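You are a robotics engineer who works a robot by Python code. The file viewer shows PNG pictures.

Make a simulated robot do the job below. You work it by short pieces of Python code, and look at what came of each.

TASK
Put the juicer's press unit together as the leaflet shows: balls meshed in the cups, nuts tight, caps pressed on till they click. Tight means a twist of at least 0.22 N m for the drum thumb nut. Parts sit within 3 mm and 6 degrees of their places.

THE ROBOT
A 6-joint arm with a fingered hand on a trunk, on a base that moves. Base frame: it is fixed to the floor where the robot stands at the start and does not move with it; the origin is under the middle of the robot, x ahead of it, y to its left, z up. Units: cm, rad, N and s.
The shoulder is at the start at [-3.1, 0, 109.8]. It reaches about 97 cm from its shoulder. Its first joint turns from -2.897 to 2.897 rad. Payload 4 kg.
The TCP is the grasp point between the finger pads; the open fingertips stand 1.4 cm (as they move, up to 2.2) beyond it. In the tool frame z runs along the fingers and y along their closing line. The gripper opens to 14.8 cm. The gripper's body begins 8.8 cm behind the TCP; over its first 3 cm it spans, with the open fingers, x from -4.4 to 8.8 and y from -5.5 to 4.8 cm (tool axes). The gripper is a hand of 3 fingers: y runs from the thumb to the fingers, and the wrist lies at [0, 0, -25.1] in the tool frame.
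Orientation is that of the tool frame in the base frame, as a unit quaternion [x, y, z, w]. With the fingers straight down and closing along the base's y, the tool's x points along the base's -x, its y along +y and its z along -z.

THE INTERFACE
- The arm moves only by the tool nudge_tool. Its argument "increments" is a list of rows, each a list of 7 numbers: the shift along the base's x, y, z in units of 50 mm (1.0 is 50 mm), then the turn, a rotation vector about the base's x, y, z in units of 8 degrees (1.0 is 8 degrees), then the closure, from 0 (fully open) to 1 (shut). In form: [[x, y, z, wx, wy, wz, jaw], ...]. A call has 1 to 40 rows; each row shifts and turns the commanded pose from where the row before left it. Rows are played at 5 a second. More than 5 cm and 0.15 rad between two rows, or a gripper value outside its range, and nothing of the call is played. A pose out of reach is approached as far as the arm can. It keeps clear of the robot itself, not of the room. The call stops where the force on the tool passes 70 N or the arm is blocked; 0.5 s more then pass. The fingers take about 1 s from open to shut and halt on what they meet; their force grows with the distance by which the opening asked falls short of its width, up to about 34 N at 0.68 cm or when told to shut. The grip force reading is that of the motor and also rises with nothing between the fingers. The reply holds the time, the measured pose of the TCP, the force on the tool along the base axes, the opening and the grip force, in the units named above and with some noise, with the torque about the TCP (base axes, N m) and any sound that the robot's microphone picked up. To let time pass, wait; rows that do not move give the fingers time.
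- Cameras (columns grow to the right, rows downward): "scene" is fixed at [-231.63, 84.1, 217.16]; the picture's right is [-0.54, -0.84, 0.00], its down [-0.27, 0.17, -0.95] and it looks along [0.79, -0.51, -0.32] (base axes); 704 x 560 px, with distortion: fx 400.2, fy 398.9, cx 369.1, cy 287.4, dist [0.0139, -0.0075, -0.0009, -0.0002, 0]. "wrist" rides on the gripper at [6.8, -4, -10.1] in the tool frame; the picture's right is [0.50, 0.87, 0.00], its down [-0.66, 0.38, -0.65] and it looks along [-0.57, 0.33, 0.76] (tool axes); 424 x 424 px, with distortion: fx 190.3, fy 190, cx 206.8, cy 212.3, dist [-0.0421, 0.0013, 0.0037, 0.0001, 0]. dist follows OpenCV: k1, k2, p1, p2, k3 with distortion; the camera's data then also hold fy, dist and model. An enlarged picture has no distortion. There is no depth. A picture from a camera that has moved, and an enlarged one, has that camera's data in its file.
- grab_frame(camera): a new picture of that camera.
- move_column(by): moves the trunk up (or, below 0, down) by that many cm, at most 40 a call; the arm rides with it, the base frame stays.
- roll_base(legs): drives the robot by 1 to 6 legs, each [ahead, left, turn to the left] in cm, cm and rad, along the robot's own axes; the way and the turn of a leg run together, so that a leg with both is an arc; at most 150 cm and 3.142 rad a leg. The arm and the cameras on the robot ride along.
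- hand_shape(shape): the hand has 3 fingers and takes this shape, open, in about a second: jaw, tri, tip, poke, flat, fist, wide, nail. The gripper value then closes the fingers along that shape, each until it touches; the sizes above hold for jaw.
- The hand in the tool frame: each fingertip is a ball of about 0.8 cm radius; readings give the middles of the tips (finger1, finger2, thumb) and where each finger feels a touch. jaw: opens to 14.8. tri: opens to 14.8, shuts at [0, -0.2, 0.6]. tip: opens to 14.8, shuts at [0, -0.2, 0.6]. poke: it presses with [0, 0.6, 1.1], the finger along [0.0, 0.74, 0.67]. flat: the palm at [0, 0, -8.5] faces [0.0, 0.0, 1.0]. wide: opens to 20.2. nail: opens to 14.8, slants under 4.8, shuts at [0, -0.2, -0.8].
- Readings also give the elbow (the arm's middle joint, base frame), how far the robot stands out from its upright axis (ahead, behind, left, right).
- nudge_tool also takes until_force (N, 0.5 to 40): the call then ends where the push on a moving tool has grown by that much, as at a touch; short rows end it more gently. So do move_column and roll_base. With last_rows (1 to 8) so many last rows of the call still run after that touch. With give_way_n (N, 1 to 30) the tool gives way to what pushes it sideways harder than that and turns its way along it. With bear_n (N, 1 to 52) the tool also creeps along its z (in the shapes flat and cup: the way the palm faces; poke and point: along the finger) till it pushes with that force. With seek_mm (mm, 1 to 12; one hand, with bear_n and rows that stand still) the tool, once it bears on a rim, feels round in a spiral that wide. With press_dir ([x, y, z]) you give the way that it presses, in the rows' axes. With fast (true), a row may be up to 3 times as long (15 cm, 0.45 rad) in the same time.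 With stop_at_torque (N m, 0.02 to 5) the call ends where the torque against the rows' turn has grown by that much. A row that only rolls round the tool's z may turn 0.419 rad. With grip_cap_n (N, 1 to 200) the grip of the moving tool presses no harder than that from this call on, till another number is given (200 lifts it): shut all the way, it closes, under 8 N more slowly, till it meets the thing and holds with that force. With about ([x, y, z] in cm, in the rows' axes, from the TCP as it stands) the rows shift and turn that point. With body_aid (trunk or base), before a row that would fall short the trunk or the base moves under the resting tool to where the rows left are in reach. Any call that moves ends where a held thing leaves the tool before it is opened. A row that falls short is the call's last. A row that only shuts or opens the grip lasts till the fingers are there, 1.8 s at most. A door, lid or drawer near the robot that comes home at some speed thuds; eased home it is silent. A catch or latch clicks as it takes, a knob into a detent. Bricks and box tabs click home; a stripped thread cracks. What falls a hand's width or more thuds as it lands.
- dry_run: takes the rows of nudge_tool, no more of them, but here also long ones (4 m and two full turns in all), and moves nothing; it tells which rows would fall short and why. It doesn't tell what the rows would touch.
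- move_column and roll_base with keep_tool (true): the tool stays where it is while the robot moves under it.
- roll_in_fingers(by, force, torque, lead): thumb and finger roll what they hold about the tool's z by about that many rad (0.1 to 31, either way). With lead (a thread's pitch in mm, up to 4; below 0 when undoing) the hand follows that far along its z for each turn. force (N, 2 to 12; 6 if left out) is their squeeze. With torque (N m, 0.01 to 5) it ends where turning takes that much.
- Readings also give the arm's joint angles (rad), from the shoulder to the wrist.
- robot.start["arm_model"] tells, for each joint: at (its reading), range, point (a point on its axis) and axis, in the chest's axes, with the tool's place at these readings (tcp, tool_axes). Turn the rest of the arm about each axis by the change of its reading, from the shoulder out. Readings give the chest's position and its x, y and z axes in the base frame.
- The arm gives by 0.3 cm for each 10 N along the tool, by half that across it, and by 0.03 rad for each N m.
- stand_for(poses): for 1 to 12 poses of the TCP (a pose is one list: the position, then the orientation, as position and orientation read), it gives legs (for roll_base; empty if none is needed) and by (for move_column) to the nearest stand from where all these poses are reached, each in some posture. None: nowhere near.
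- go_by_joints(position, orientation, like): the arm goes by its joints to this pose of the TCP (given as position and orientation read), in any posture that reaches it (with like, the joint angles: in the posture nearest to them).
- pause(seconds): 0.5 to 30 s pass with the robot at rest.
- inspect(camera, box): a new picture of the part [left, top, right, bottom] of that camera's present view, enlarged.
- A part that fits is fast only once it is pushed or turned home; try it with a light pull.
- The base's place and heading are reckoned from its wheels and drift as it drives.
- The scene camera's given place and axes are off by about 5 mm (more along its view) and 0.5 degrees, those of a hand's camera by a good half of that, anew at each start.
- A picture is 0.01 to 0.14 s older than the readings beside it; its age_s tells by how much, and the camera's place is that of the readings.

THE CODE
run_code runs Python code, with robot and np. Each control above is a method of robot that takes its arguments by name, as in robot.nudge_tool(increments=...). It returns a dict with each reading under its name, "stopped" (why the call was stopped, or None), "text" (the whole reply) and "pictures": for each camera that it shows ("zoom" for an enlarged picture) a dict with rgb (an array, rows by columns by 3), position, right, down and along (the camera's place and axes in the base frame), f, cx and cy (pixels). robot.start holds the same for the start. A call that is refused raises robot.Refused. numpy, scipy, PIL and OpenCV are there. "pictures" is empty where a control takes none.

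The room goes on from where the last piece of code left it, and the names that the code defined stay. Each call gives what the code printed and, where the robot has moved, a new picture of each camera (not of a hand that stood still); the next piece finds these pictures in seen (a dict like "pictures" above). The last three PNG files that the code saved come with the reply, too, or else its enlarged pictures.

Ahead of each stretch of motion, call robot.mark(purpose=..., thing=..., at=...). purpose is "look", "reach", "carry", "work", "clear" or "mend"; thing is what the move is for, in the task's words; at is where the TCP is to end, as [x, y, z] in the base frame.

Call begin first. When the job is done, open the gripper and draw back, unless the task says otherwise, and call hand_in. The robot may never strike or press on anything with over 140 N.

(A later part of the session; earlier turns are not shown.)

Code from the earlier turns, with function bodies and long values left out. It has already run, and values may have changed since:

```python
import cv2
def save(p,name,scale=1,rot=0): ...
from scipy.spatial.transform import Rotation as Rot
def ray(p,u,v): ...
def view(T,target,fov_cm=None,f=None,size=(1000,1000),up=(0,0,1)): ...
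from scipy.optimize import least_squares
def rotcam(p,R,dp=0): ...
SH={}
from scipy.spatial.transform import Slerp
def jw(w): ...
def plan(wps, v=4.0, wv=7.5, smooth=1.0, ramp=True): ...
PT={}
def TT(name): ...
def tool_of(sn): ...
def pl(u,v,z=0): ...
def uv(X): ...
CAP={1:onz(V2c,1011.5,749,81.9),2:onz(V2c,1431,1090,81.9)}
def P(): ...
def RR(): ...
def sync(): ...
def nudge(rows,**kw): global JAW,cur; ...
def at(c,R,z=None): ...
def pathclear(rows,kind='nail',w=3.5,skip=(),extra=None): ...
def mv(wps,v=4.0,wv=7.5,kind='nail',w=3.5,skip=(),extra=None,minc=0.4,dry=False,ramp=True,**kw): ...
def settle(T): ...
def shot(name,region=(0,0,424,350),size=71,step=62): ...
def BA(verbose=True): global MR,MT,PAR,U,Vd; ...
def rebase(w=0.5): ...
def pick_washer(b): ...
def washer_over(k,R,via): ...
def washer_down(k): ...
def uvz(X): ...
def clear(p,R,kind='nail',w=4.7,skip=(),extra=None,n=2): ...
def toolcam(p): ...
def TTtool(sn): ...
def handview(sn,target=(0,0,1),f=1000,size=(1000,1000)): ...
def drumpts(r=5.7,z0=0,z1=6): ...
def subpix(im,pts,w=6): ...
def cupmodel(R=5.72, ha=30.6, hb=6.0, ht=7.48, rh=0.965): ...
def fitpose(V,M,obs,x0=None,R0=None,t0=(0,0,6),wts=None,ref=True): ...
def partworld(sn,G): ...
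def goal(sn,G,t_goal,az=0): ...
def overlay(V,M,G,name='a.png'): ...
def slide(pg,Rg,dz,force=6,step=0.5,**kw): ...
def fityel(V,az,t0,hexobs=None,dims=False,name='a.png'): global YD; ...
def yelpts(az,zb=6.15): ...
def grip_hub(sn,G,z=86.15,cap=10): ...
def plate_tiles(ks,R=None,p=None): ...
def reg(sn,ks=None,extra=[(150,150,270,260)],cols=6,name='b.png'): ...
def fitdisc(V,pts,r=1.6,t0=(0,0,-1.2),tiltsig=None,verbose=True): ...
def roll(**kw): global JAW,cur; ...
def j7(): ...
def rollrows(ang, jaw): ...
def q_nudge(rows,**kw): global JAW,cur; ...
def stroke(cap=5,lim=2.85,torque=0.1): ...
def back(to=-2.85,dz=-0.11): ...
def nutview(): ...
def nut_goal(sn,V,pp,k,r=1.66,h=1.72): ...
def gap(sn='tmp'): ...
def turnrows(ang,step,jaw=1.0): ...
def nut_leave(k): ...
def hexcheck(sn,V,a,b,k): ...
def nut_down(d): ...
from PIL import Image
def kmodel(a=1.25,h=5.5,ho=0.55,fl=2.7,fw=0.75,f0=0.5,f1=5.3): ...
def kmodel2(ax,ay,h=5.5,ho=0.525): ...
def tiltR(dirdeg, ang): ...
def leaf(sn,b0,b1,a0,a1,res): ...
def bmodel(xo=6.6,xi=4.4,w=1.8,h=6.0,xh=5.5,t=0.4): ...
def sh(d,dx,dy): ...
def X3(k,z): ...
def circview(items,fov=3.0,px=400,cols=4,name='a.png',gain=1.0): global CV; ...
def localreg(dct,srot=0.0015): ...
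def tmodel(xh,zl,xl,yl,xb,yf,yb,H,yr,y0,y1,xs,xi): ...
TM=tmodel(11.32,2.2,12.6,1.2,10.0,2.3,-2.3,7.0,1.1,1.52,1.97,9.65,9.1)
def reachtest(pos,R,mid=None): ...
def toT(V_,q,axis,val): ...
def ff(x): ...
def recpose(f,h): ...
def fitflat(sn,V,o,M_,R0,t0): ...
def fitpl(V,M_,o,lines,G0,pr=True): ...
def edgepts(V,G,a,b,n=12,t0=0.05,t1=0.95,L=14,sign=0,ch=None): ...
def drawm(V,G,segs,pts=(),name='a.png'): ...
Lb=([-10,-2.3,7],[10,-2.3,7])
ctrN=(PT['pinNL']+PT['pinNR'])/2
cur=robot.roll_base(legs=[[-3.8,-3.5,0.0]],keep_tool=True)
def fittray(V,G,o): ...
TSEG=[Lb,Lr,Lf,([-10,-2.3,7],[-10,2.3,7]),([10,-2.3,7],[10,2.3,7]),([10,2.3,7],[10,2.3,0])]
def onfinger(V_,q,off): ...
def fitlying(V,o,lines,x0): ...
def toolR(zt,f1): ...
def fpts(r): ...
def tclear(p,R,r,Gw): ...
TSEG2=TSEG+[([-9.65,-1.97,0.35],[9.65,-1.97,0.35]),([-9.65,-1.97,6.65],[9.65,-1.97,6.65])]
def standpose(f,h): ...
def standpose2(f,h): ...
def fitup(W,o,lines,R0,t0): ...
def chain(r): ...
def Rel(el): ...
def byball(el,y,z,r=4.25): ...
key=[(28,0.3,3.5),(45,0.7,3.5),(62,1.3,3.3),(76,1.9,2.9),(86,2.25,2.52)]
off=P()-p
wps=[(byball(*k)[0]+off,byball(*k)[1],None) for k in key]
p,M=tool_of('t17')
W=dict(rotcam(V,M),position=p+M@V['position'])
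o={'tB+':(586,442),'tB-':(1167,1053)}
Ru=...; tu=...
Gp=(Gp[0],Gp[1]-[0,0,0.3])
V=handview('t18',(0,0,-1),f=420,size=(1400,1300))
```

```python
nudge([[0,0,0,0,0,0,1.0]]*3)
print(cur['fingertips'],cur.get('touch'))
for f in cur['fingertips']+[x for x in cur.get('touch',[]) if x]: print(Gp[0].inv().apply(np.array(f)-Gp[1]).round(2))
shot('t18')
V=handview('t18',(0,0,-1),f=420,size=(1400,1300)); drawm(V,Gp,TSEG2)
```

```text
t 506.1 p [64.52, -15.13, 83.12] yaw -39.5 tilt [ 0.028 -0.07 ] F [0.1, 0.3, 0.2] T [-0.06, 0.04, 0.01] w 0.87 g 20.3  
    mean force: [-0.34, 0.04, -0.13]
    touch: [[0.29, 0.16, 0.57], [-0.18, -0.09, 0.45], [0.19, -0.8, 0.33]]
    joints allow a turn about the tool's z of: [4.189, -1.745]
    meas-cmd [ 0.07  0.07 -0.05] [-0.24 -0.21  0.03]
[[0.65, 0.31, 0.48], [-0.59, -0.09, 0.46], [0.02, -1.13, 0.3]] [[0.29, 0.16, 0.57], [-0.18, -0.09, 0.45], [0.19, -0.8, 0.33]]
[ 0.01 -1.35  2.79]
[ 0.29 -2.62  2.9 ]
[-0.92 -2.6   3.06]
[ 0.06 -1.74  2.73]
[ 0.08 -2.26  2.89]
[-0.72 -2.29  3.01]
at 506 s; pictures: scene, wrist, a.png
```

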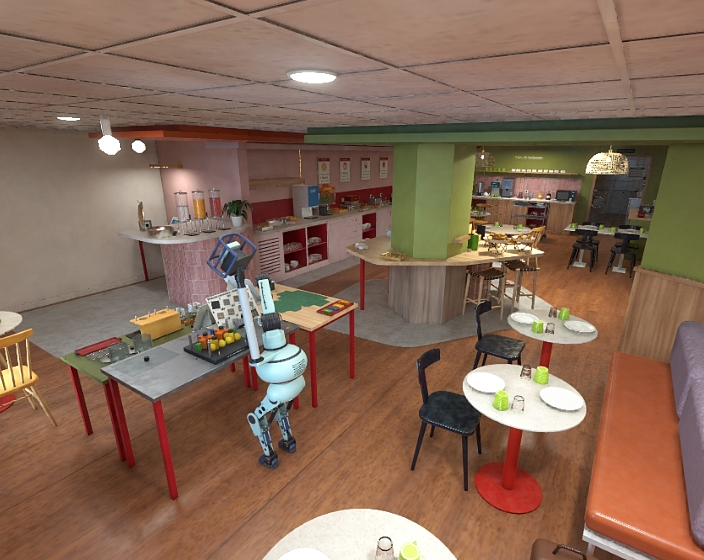

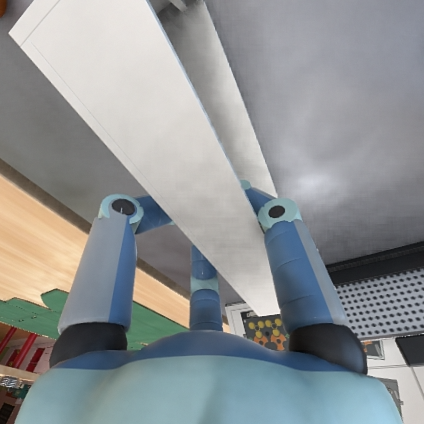

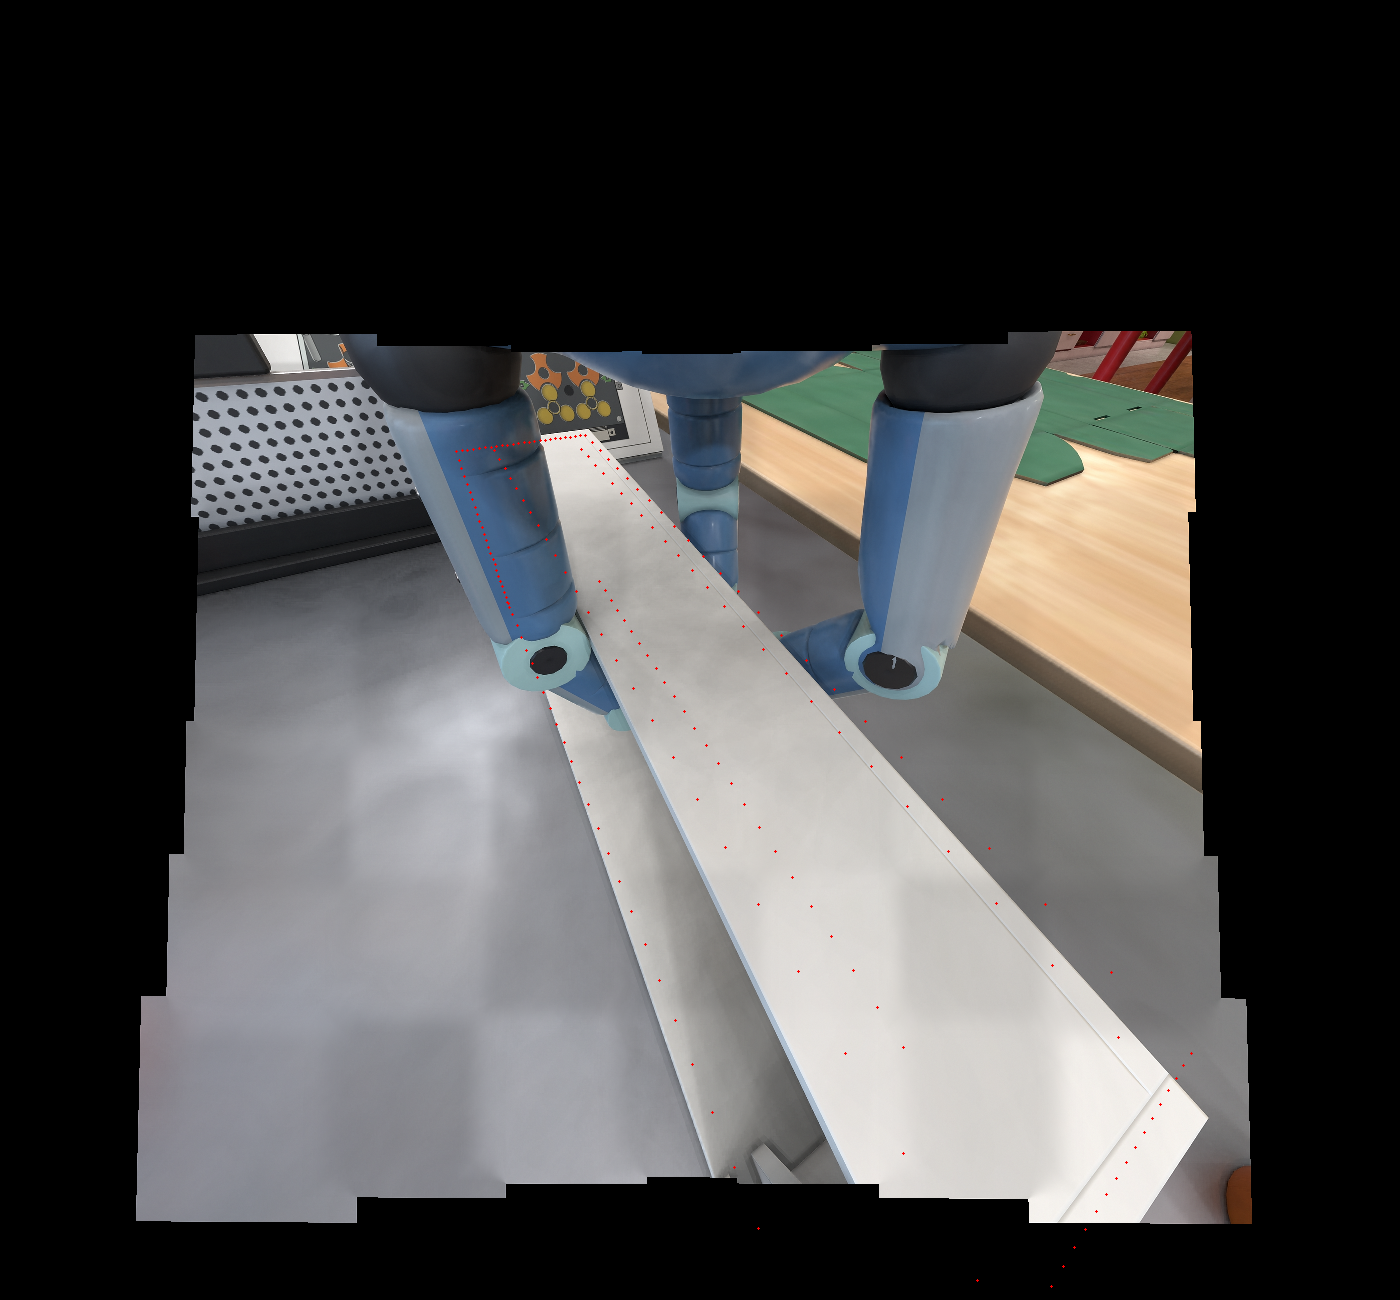

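```python
Lr=([-9.6,1.1,7],[9.6,1.1,7]); Lf=([-10,2.3,0.1],[10,2.3,0.1]); Ln=([-10,-2.3,7],[-10,2.3,7]); Lp=([10,-2.3,7],[10,2.3,7])
G18=fitpl(V,TM,{'tB+':(591,429),'tB-':(1208,1118)},[(*Lf,[(547,695),(712,1177)]),(*Lr,[(590,622),(854,1180)]),(*Ln,[(1140,1221)]),(*Lp,[(541,436)])],Gp)
robot.mark(purpose='carry',thing='white tray',at=pl(-17.1,0,86.7).tolist())
mv([(P()+[0,0,2.5],None,None)],v=0.9,kind='jaw',w=1)
print(cur['fingertips'],cur.get('touch'))
shot('t19')
V=handview('t19',(0,0,-1),f=420,size=(1400,1300)); drawm(V,G18,TSEG)
```

```text
rot [-1.01  0.02 -2.55] [0.19 0.14 0.12] t [2.076 1.008 2.959] [0.023 0.015 0.021] res [ 1.2  0.   0.5  0.5 -1.4  0.8  3.2 -1.3 -0.7 -0.6]
clear [(11.45, 'cap1', [64.5, -15.2, 83.4]), (11.51, 'cap2', [64.5, -15.2, 83.4]), (14.21, 'sieve', [64.5, -15.2, 83.4])] rows 4
t 507.3 p [64.56, -15.17, 85.56] yaw -39.4 tilt [ 0.024 -0.064] F [0.6, -0.2, -2.0] T [-0.03, -0.04, 0.01] w 0.86 g 19.8  
    touch: [[0.33, 0.03, 0.66], [-0.23, 0.01, 0.38], [0.12, -0.79, 0.28]]
    joints allow a turn about the tool's z of: [4.189, -1.745]
    meas-cmd [ 0.11  0.03 -0.11] [0.09 0.04 0.13]
[[0.65, 0.31, 0.48], [-0.59, -0.24, 0.36], [0.02, -1.13, 0.3]] [[0.33, 0.03, 0.66], [-0.23, 0.01, 0.38], [0.12, -0.79, 0.28]]
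at 507 s; pictures: scene, wrist, a.png
```

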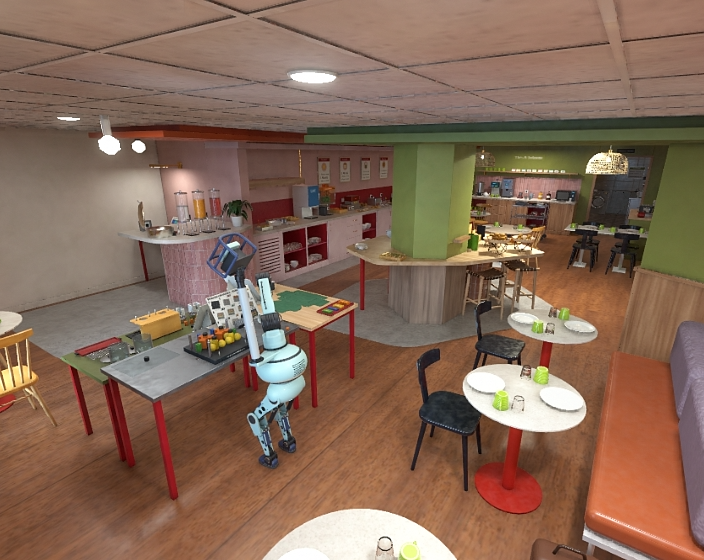

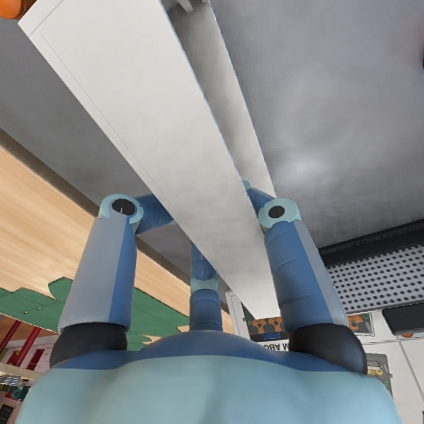

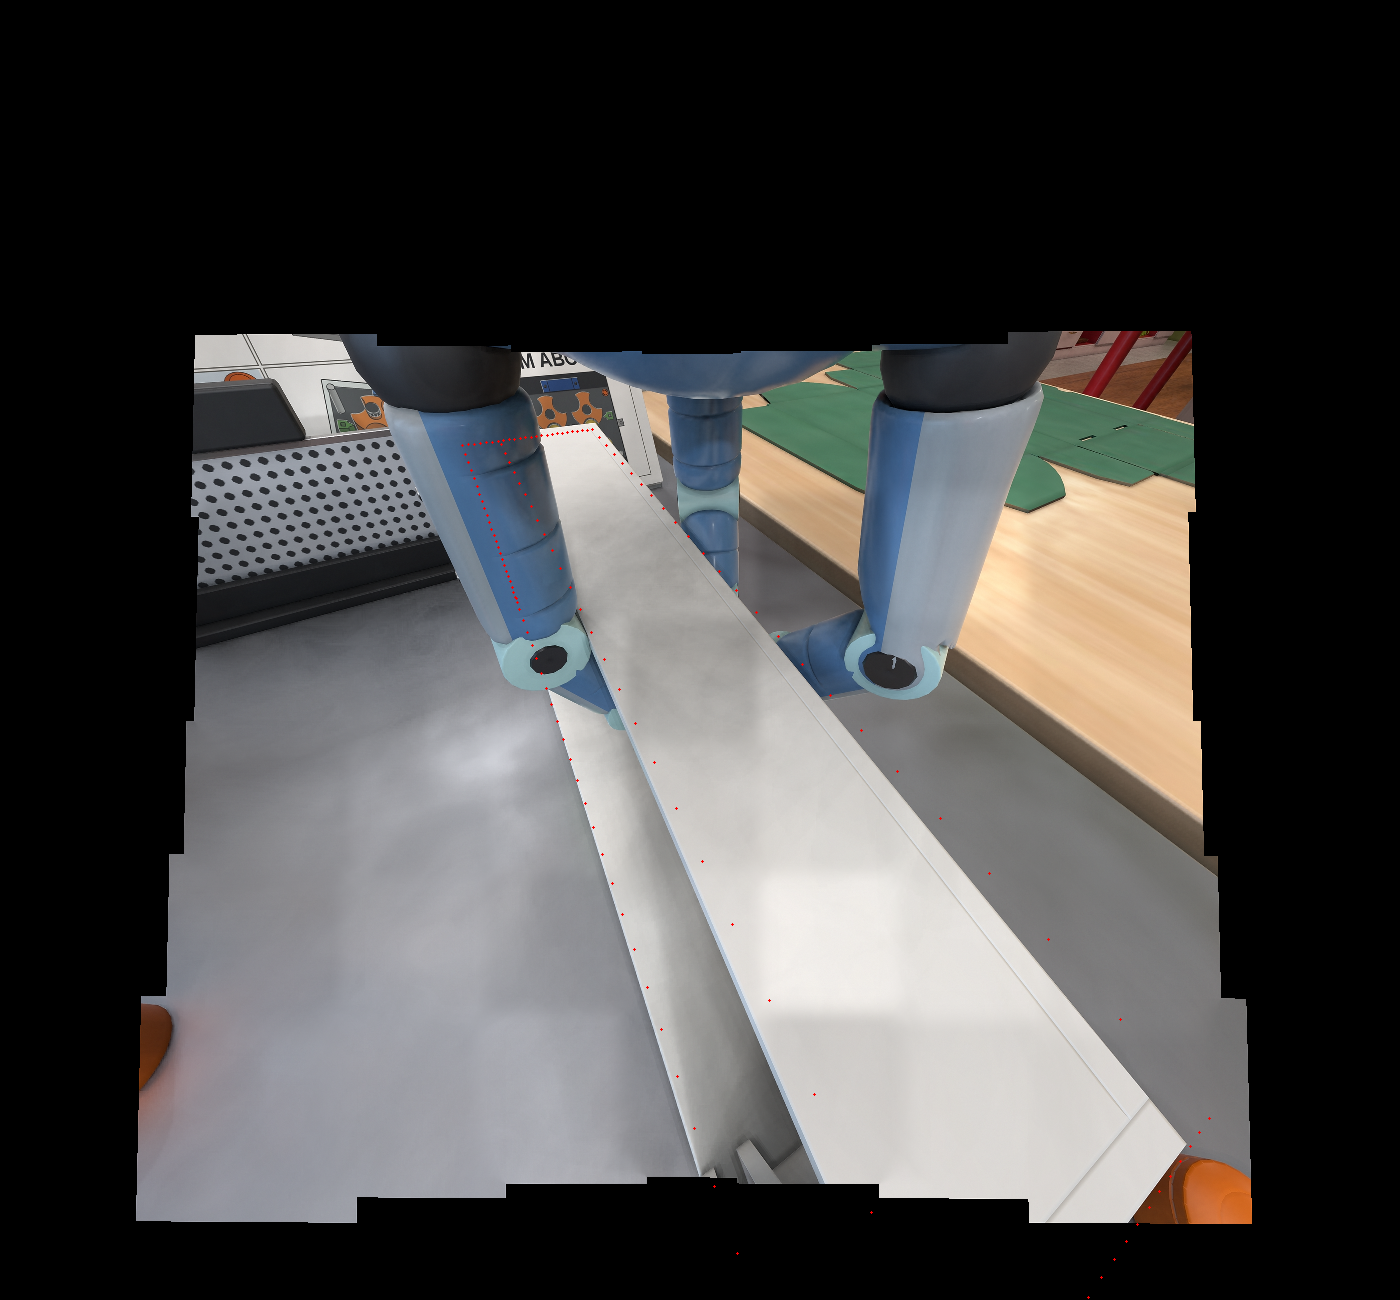

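```python
G=fitpl(V,TM,{'tB+':(596,423),'tB-':(1187,1143)},[(*Lf,[(548,692),(699,1172)]),(*Lr,[(586,622),(826,1180)]),(*Ln,[(1128,1221)]),(*Lp,[(540,429)])],G18)
for f in cur['fingertips']+[x for x in cur.get('touch',[]) if x]: print(G[0].inv().apply(np.array(f)-G[1]).round(2))
pg,Rg=goal('t19',G,[ctrN[0],ctrN[1],87.6],az=-90)
tex=np.vstack([[[*(G[0].apply([x,y,z])+G[1]),0.5] for x in np.linspace(-9.5,9.5,14) for y in(-1.8,1.8) for z in(0.5,3.5,6.5)]+[[*(G[0].apply([x,0,1.1])+G[1]),1.3] for x in(-11.4,11.4)],fpts(0.9)])
S=Slerp([0,1],Rot.concatenate([RR(),Rg])); p=P(); u0=uv(pg)[0]; z0=pg[2]
wps=[(pl(-4,-46,88),S(0.15),None),(pl(-13,-38,z0+0.8),S(0.72),None),(pl(u0-1.7,-28,z0+1.2),Rg,None),(pl(u0-1.7,-11,z0+1.2),None,None),(pl(u0-0.5,-2.5,z0+0.8),None,None),(pg,Rg,None)]
t=robot.dry_run(increments=plan(wps+[(pg-[0,0,4.9],None,None)],v=4,wv=15))['text'].split('\n')[0]; print(t); assert t.startswith('every')
mv(wps,v=2.0,wv=4.5,kind='jaw',w=1,extra=tex,minc=0.5)
print(cur['fingertips'],cur.get('touch'))
shot('t20')
V=handview('t20',(0,0,-1),f=420,size=(1400,1300)); drawm(V,G,TSEG)
circview([('t20',PT['pinNL'],0.15),('t20',PT['pinNR'],0.15),('t20',X3('postLN',96.38),0.2),('t20',X3('postRN',94.55),0.85),('t20',X3('shRN',93.45),1.66),('t20',X3('shLN',93.45),1.66),('t20',X3('sqR',89.0),0.74),('t20',X3('postRF',96.38),0.2)],gain=1.2,name='b.png')
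```

```text
rot [-0.14 -1.31 -1.16] [0.14 0.11 0.09] t [2.02  1.116 2.956] [0.018 0.012 0.016] res [ 0.5 -0.4 -0.3 -0.1 -1.3  0.6  1.6 -0.6  0.3  0.1]
[ 0.14 -1.45  2.55]
[ 0.38 -2.78  2.74]
[-0.7  -2.77  2.82]
[ 0.08 -1.89  2.4 ]
[ 0.38 -2.35  2.7 ]
[-0.48 -2.5   2.82]
t19 tool [ 64.44 -15.21  85.52] part origin [ 63.655 -13.264  82.414] uv [ -2.119 -45.864] az(plate) -6.73 axis tilt deg (U,V) [-1.01  1.04]
delta [-32.82  37.77   5.15] [  1.42   0.69 -83.25]
every row is in reach
clear [(0.95, 'pinNL', [31.6, 22.6, 90.8]), (0.95, 'pinNR', [31.6, 22.6, 90.8]), (1.56, 'postRN', [36.3, 7.6, 92.0])] rows 35
t 514.8 p [31.55, 22.62, 90.72] yaw -122.8 tilt [-0.061 -0.008] F [0.3, 0.1, -1.6] T [0.04, 0.05, 0.01] w 0.79 g 19.9  
    touch: [[0.28, 0.12, 0.56], [-0.21, -0.08, 0.4], [0.06, -0.8, 0.25]]
    joints allow a turn about the tool's z of: [1.745, -4.189]
    meas-cmd [-0.09  0.05 -0.1 ] [-0.05  0.36 -0.07]
[[0.7, 0.33, 0.57], [-0.53, -0.1, 0.46], [0.02, -1.13, 0.3]] [[0.28, 0.12, 0.56], [-0.21, -0.08, 0.4], [0.06, -0.8, 0.25]]
at 515 s; pictures: scene, wrist, a.png, b.png
```

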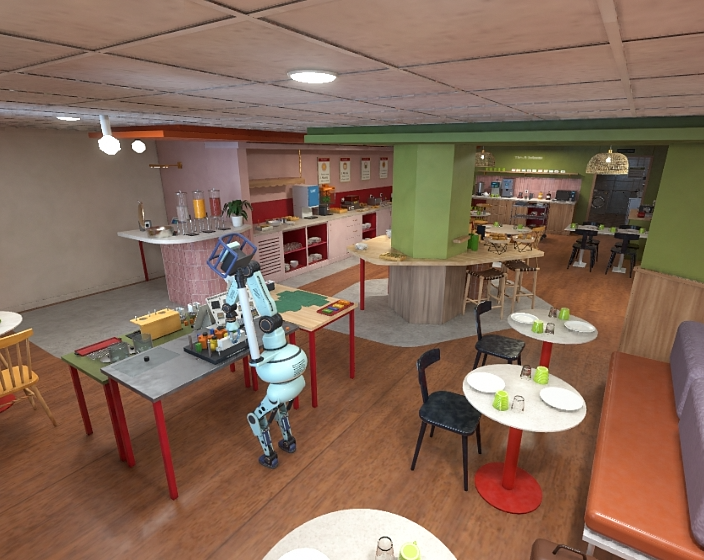

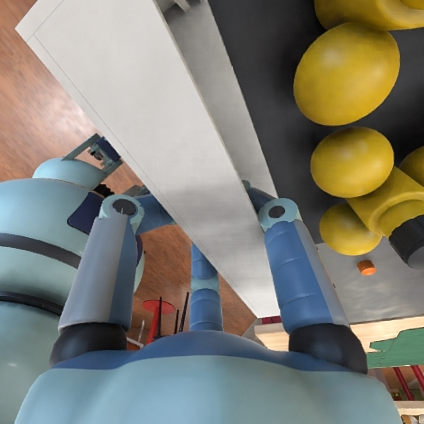

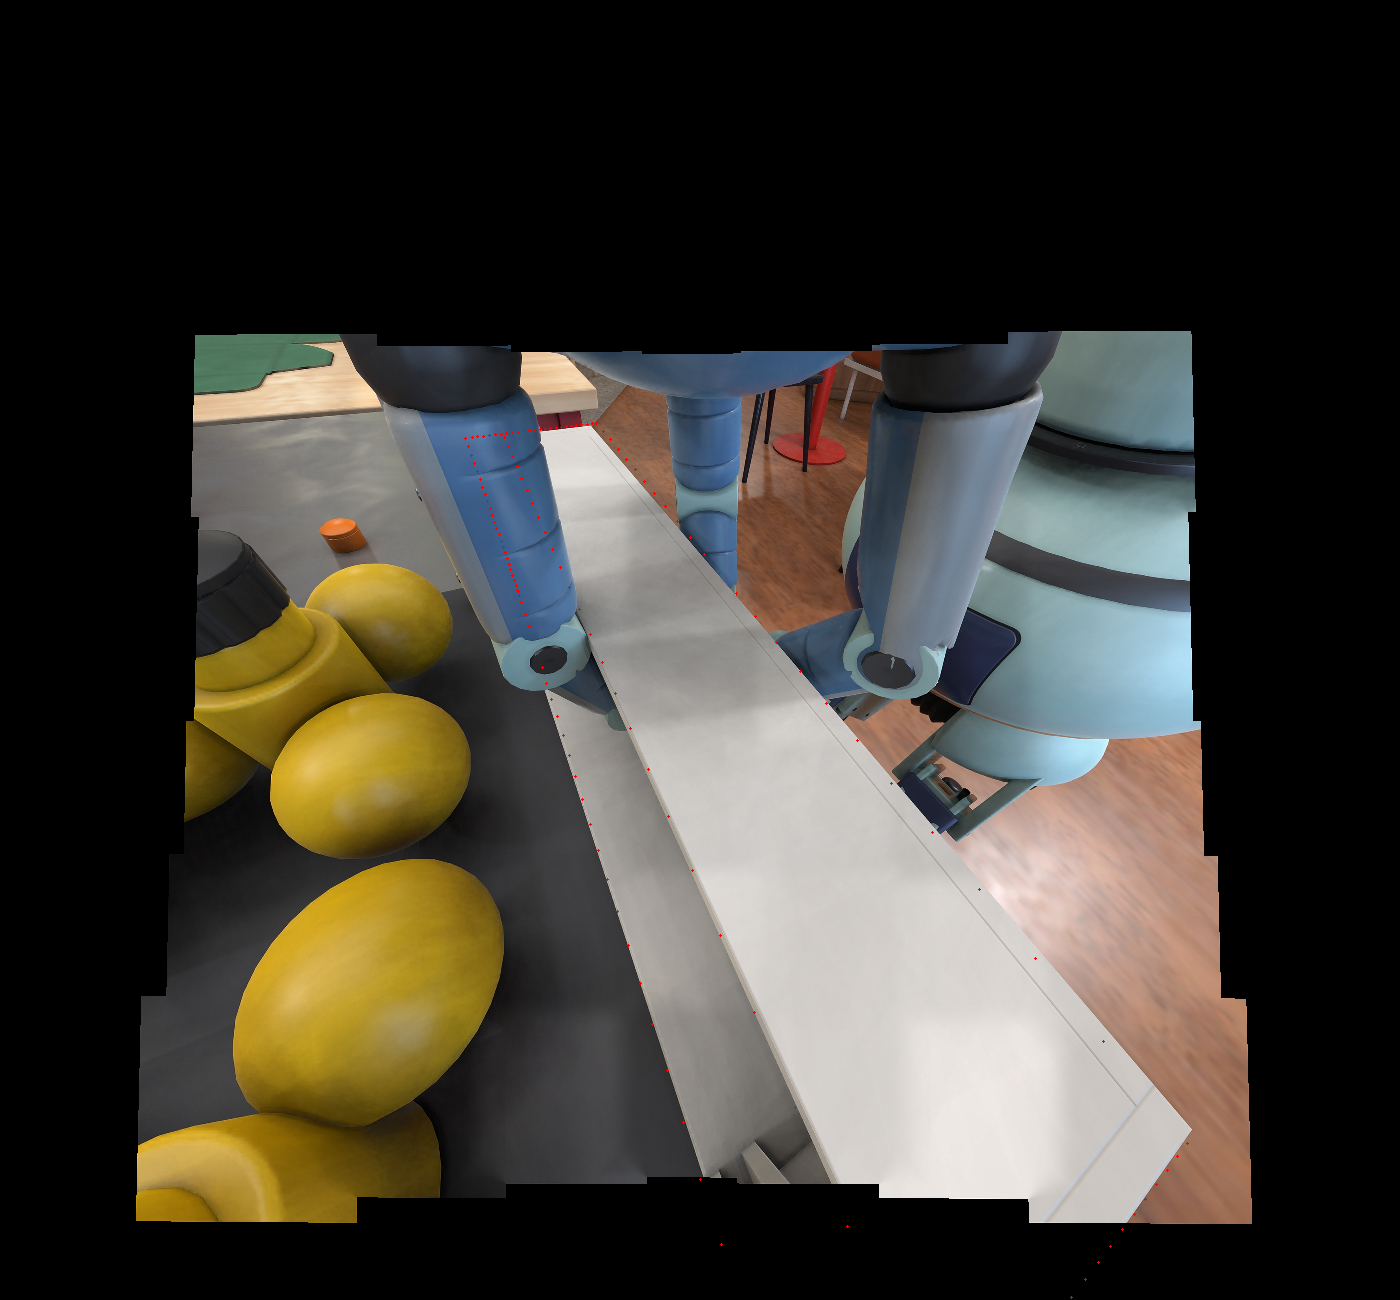

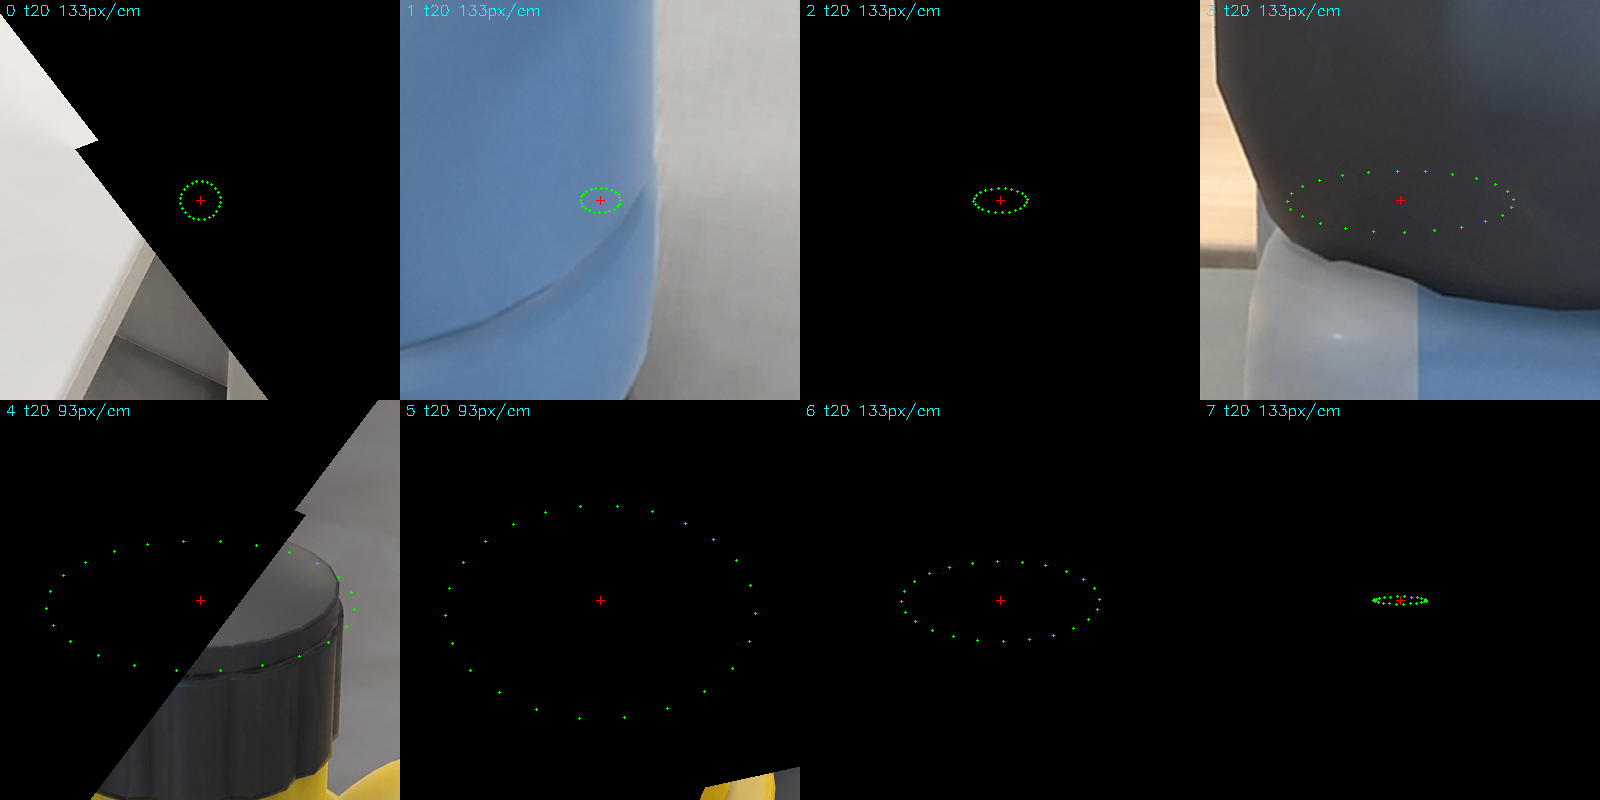

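```python
from scipy.ndimage import map_coordinates as mc
CV_save=CV
circview([('t0',X3('pinFL',89.4),0.45),('t0',X3('pinFR',89.4),0.45),('t0',X3('postRF',96.38),0.2),('t0',X3('postRN',94.55),0.85),('t0',X3('shRF',93.45),1.66),('t0',X3('shLN',93.45),1.66),('t0',X3('shLF',93.45),1.66),('t0',X3('sqR',89.0),0.74)],name='c.png')
localreg({0:(214,198),1:(599,187),2:(1003,184),3:(1396,189),4:(195,594),5:(594,597),6:(991,605),7:(1392,591)})
SH['k1full']['dp']=SH['k1c']['dp'].copy()
BALL={'Ri':pl(-7.53,-2.6,87.7),'Li':pl(-7.53,2.6,87.7),'Ro':pl(-7.53,-11.0,87.7),'Lo':pl(-7.53,11.0,87.7)}
items=[(sn,k) for k in('Ri','Li','Ro') for sn in('t20','t0','k1full','b4','k2c')]
ims=[];BV={}
for sn,k in items:
    v=view(TT(sn),BALL[k],fov_cm=6,size=(360,360)); BV[sn,k]=v; im=v['rgb'].copy(); cv2.circle(im,(180,180),132,(0,255,0),1); cv2.putText(im,sn+' '+k,(5,15),0,.5,(0,255,255),1); ims.append(im)
save(np.vstack([np.hstack(ims[i:i+5]) for i in range(0,len(ims),5)]),'a.png')
```

```text
dt [-0.061  0.072 -0.053] drot [0.   0.   0.07] res [0.014 0.02  0.038 0.023 0.024 0.023 0.034 0.034]
at 515 s; pictures: c.png, a.png
```

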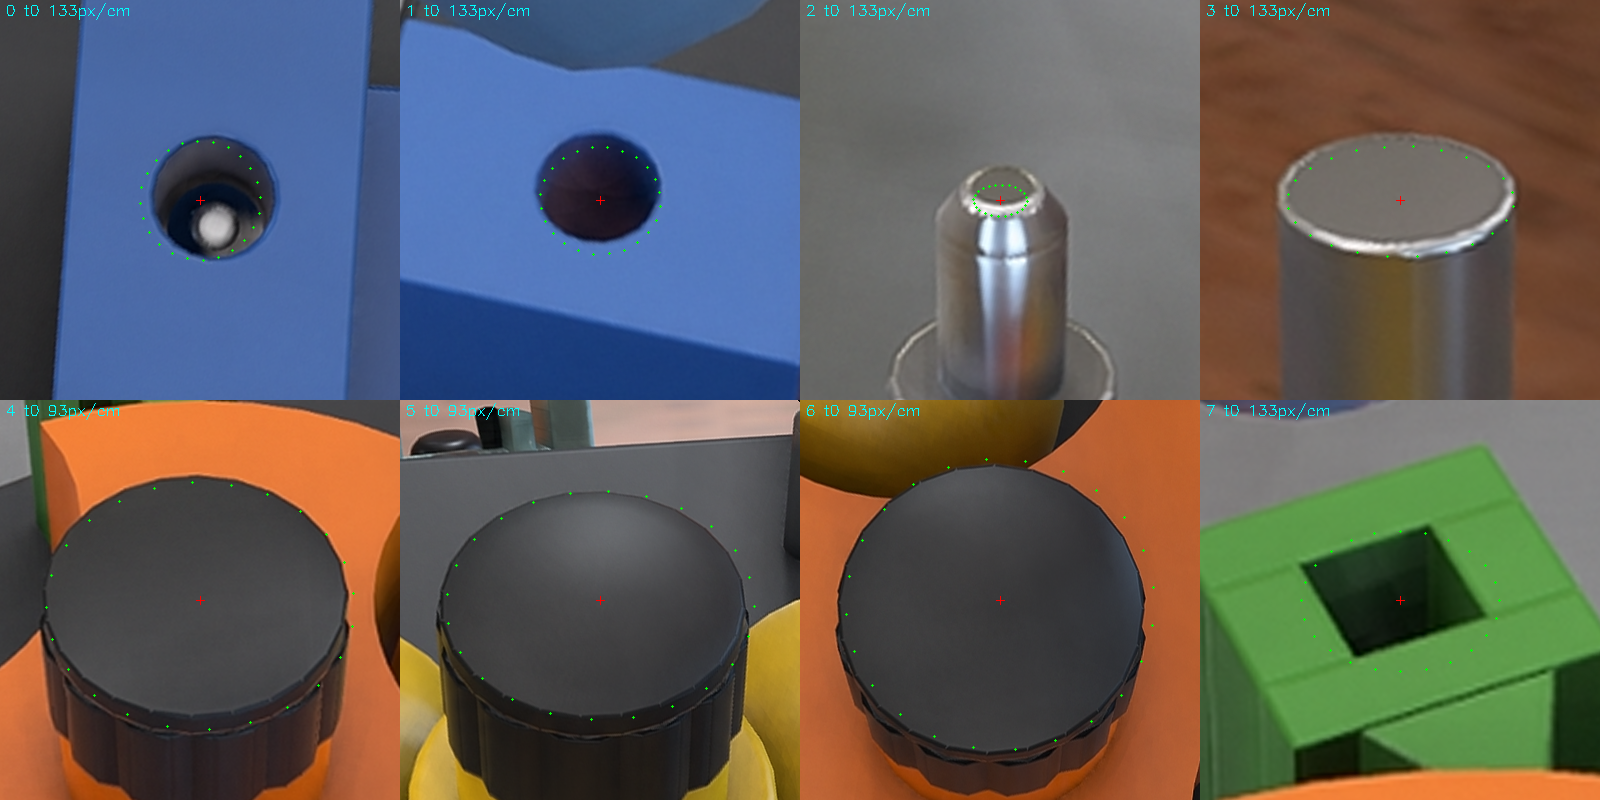

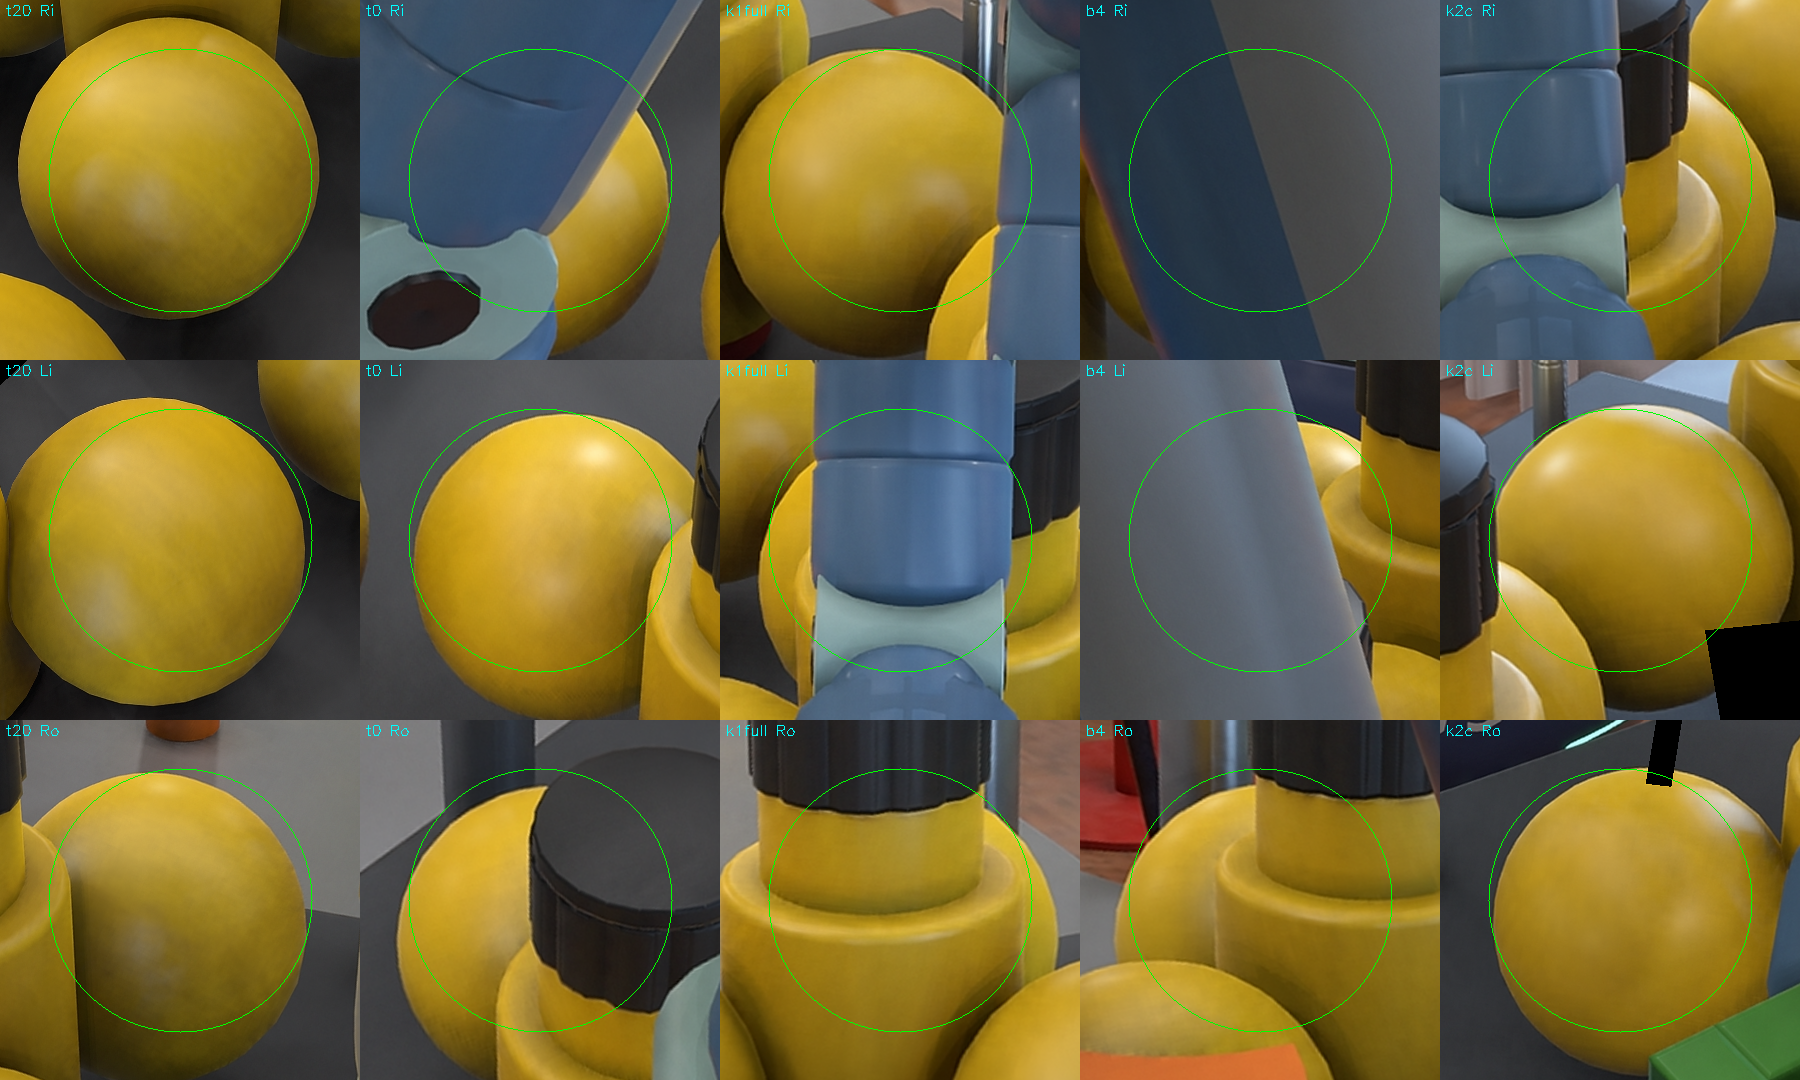

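```python
PK={('t20','Ri'):[(18,168),(319,168),(168,17),(168,319),(62,62),(275,62),(275,275),(66,278)],('t20','Li'):[(152,398),(305,552),(152,705),(260,444),(260,660),(44,444),(60,675)],('t20','Ro'):[(155,773),(305,925),(262,818),(262,1032),(70,800)],
('t0','Ri'):[(668,203),(640,116),(600,332),(560,350),(650,275)],('t0','Li'):[(414,567),(567,414),(480,441),(668,452),(460,675),(540,716)],('t0','Ro'):[(398,935),(440,830),(520,789),(440,1040)],
('k1full','Ri'):[(723,203),(876,50),(770,92),(985,95),(876,356),(770,312)],('k1full','Li'):[(759,570),(805,466),(785,655)],('k1full','Ro'):[(1057,940),(990,812),(1035,860)],
('b4','Ro'):[(1115,935),(1245,786),(1160,828)],('k2c','Ri'):[(1775,215),(1700,87),(1750,295)],('k2c','Li'):[(1640,405),(1793,555),(1500,498),(1640,710),(1535,447),(1700,417)],('k2c','Ro'):[(1494,920),(1630,770),(1538,812),(1750,812),(1540,1030),(1630,1073)]}
def circfit(q):
    q=np.array(q,float); s=least_squares(lambda x:np.r_[np.hypot(*(q-x[:2]).T)-x[2],(x[2]-152)*0.5],[*q.mean(0)*0+180,152]); return s.x
RAYS={}
for (sn,k),qs in PK.items():
    i=items.index((sn,k)); q=np.array(qs,float)-[(i%5)*360,(i//5)*360]; v=BV[sn,k]; c=circfit(q)
    im=v['rgb'].astype(np.float32); g=cv2.GaussianBlur((im[...,0]+im[...,1])/2-im[...,2],(0,0),1.0); out=[]
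    for x in q:
        a0=np.arctan2(*(x-c[:2])[::-1])
        for a in a0+np.radians([-4,0,4]):
            d=np.array([np.cos(a),np.sin(a)]); s_=c[2]+np.arange(-6,6.01,0.25); pr=mc(g,[c[1]+s_*d[1],c[0]+s_*d[0]],order=1,mode='nearest'); j=np.argmin(np.gradient(pr))
            if 1<j<len(s_)-2: out.append(c[:2]+s_[j]*d)
    D=np.array([ray(v,*x) for x in out]); RAYS[sn,k]=(v['position'],D/np.linalg.norm(D,axis=1)[:,None])
ks=['Ri','Li','Ro']
def f(x):
    e=[]
    for (sn,k),(o_,D) in RAYS.items():
        c=x[3*ks.index(k):3*ks.index(k)+3]
        if sn=='t20': o_=o_+x[10:13]; D=Rot.from_rotvec(x[13:16]).apply(D)
        e+=list((np.linalg.norm(np.cross(D,c-o_),axis=1)-x[9])/0.03)
    return np.r_[e,x[13:15]/0.0015,x[15]/0.003]
s=least_squares(f,np.r_[np.concatenate([BALL[k]-[0,0,.5] for k in ks]),2.5,np.zeros(6)],loss='soft_l1',x_scale='jac'); sd=np.sqrt(np.diag(np.linalg.inv(s.jac.T@s.jac)))
for i,k in enumerate(ks): BALL[k]=s.x[3*i:3*i+3]; print(k,uvz(BALL[k]).round(3),np.hypot(*(BALL[k]-PT['shRN' if k[0]=='R' else 'shLN'])[:2]).round(3))
BRAD=s.x[9]; print('r',BRAD,'dt',s.x[10:13].round(3),sd[10:13].round(3),'drot',np.degrees(s.x[13:]).round(2),np.degrees(sd[13:]).round(2),'rms',np.sqrt(np.mean(s.fun**2))*0.03)
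SH['t20']['dp']=SH['t20'].get('dp',np.zeros(6))+s.x[10:16]
circview([('t20',X3('shRN',93.45),1.66),('t20',X3('shRN',90.2),1.55),('t20',X3('shLN',90.2),1.55),('t20',np.array([*CAP[1][:2],81.7]),1.2)],px=450,name='b.png')
V=handview('t20',(0,0,-1),f=840,size=(2200,2400)); ims=[V['rgb'][int(y)-150:int(y)+150,int(x)-150:int(x)+150] for x,y in((882,750),(2040,2150),(1120,2200),(1370,2200))]
save(cv2.resize(np.hstack(ims),None,fx=1.5,fy=1.5),'a.png')
```

```text
Ri [-7.28 -2.94 87.19] 4.44
Li [-7.44  3.08 87.19] 4.4
Ro [ -7.35 -10.57  87.17] 4.39
r 2.5859954547090593 dt [-0.241  0.015 -0.101] [0.028 0.026 0.03 ] drot [-0.01 -0.01 -0.06] [0.08 0.08 0.09] rms 0.014278083920261473
at 515 s; pictures: b.png, a.png
```

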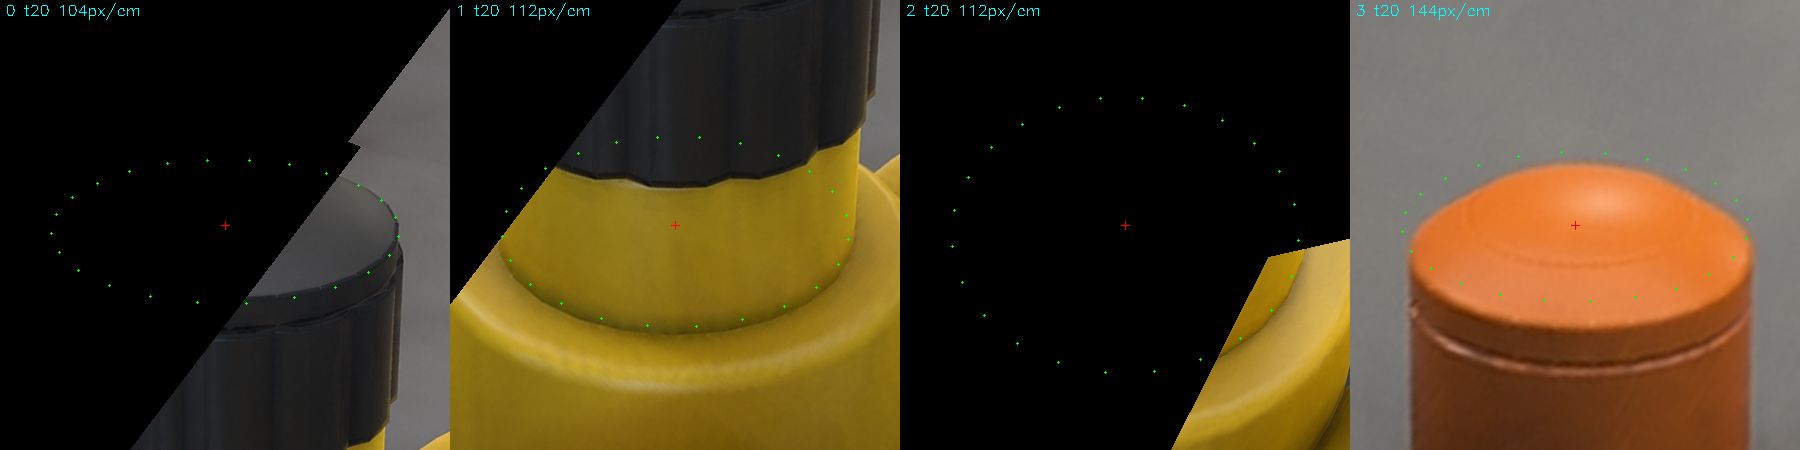

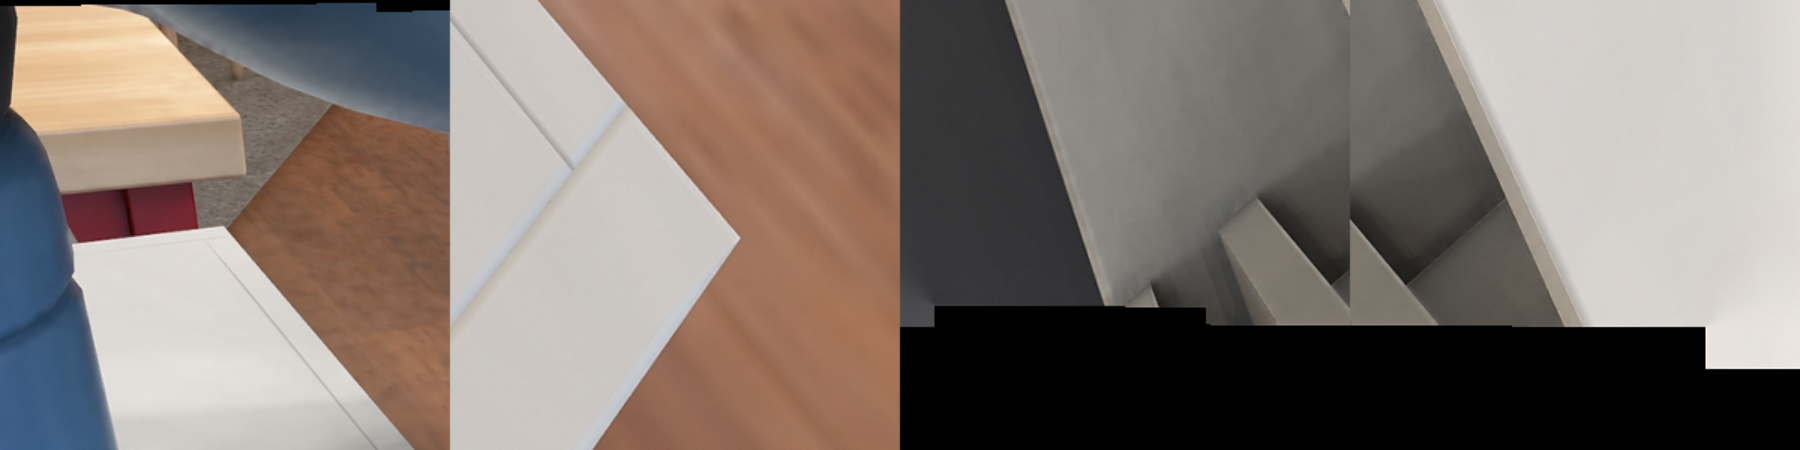

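```python
Lf0=([-10,2.3,0],[10,2.3,0]); Lr0=([-9.6,1.1,6.65],[9.6,1.1,6.65])
def fitG10(sn,G,show=None):
    V_=handview(sn,(0,0,-1),f=840,size=(2200,2400))
    for L in(20,6):
        E=[(*Lf0,edgepts(V_,G,*Lf0,n=8,t0=0.1,t1=0.5,L=L,ch=2)),(*Lb,edgepts(V_,G,*Lb,n=8,t0=0.02,t1=0.38,L=L,ch=2)+edgepts(V_,G,*Lb,n=4,t0=0.75,t1=0.97,L=L,ch=2)),
           (*Lr0,edgepts(V_,G,*Lr0,n=6,t0=0.08,t1=0.36,L=min(L,8),ch=2)),(*Ln,edgepts(V_,G,*Ln,n=3,t0=0.05,t1=0.2,L=L,ch=2)),(*Lp,edgepts(V_,G,*Lp,n=3,t0=0.08,t1=0.33,L=min(L,10),ch=2))]
        G=fitpl(V_,TM,{},E,G,pr=L==6)
    if show: drawm(V_,G,[],sum([e[2] for e in E],[]),name=show); im=np.array(Image.open(show)); save(cv2.resize(im[600:2330,700:2200],None,fx=0.7,fy=0.7),show)
    return G
p,M=tool_of('t17'); G17=fitG10('t17',(Rot.from_matrix(M).inv()*Ru,M.T@(tu-p))); partworld('t17',G17)
Vs=handview('t20',(0,0,-1),f=420,size=(1400,1300))
G=fitpl(Vs,TM,{'tB+':(591,425.5),'tB-':(1191.6,1129.3)},[(*Lf,[(545,692),(703,1175)]),(*Lr,[(588,622),(839,1180)]),(*Ln,[(1126,1221)]),(*Lp,[(540,431)])],G)
partworld('t20',G)
G=fitG10('t20',G,'a.png'); t,Rw=partworld('t20',G); print([uvz(t+Rw.apply(TM[k])).round(2) for k in('p-','p+')],uvz(PT['pinNL']),uvz(PT['pinNR']))
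```

```text
rot [-0. -0. -0.] [0.05 0.05 0.05] t [2.043 1.118 3.446] [0.005 0.004 0.006] res [-0.2 -0.2  0.3 -0.  -0.   0.2 -0.   0.2  0.   0.  -0.  -0.  -0.  -0.
 -0.  -0.  -0.1 -0.1 -0.3 -0.1  0.  -0.2  0.   0.   0.2  0.2  0.  -0.
 -0.   0.2 -0.1  0.2]
t17 tool [ 64.49 -15.26  83.28] part origin [ 63.724 -13.337  79.678] uv [ -2.085 -45.959] az(plate) -3.04 axis tilt deg (U,V) [-0.26 -0.4 ]
rot [0.44 0.36 0.72] [0.2  0.15 0.12] t [2.083 1.127 2.956] [0.024 0.016 0.022] res [ 2.  -0.6 -0.4 -0.3 -1.1  0.6  3.4 -1.   0.4 -0.1]
t20 tool [31.39 22.66 90.67] part origin [33.287 23.782 87.586] uv [-15.225   0.21 ] az(plate) -89.46 axis tilt deg (U,V) [-0.21 -0.51]
rot [-0.   -0.   -0.01] [0.05 0.05 0.05] t [2.116 1.14  2.948] [0.006 0.005 0.006] res [ 0.  -0.  -0.  -0.  -0.  -0.  -0.1  0.2  0.6  0.3 -1.7  0.2  0.2  0.2
  0.2 -0.1 -0.3 -0.1 -0.1 -0.1 -1.6 -1.4  6.  -1.  -0.8 -0.8 -0.2 -0.
  0.2  0.2  0.2 -0.1]
t20 tool [31.39 22.66 90.67] part origin [33.316 23.802 87.592] uv [-15.19    0.217] az(plate) -89.24 axis tilt deg (U,V) [-0.01 -0.59]
[array([-15.34,  11.54,  87.71]), array([-15.04, -11.1 ,  87.48])] [-15.1   11.31  86.6 ] [-15.1  -11.31  86.6 ]
at 515 s; pictures: a.png
```

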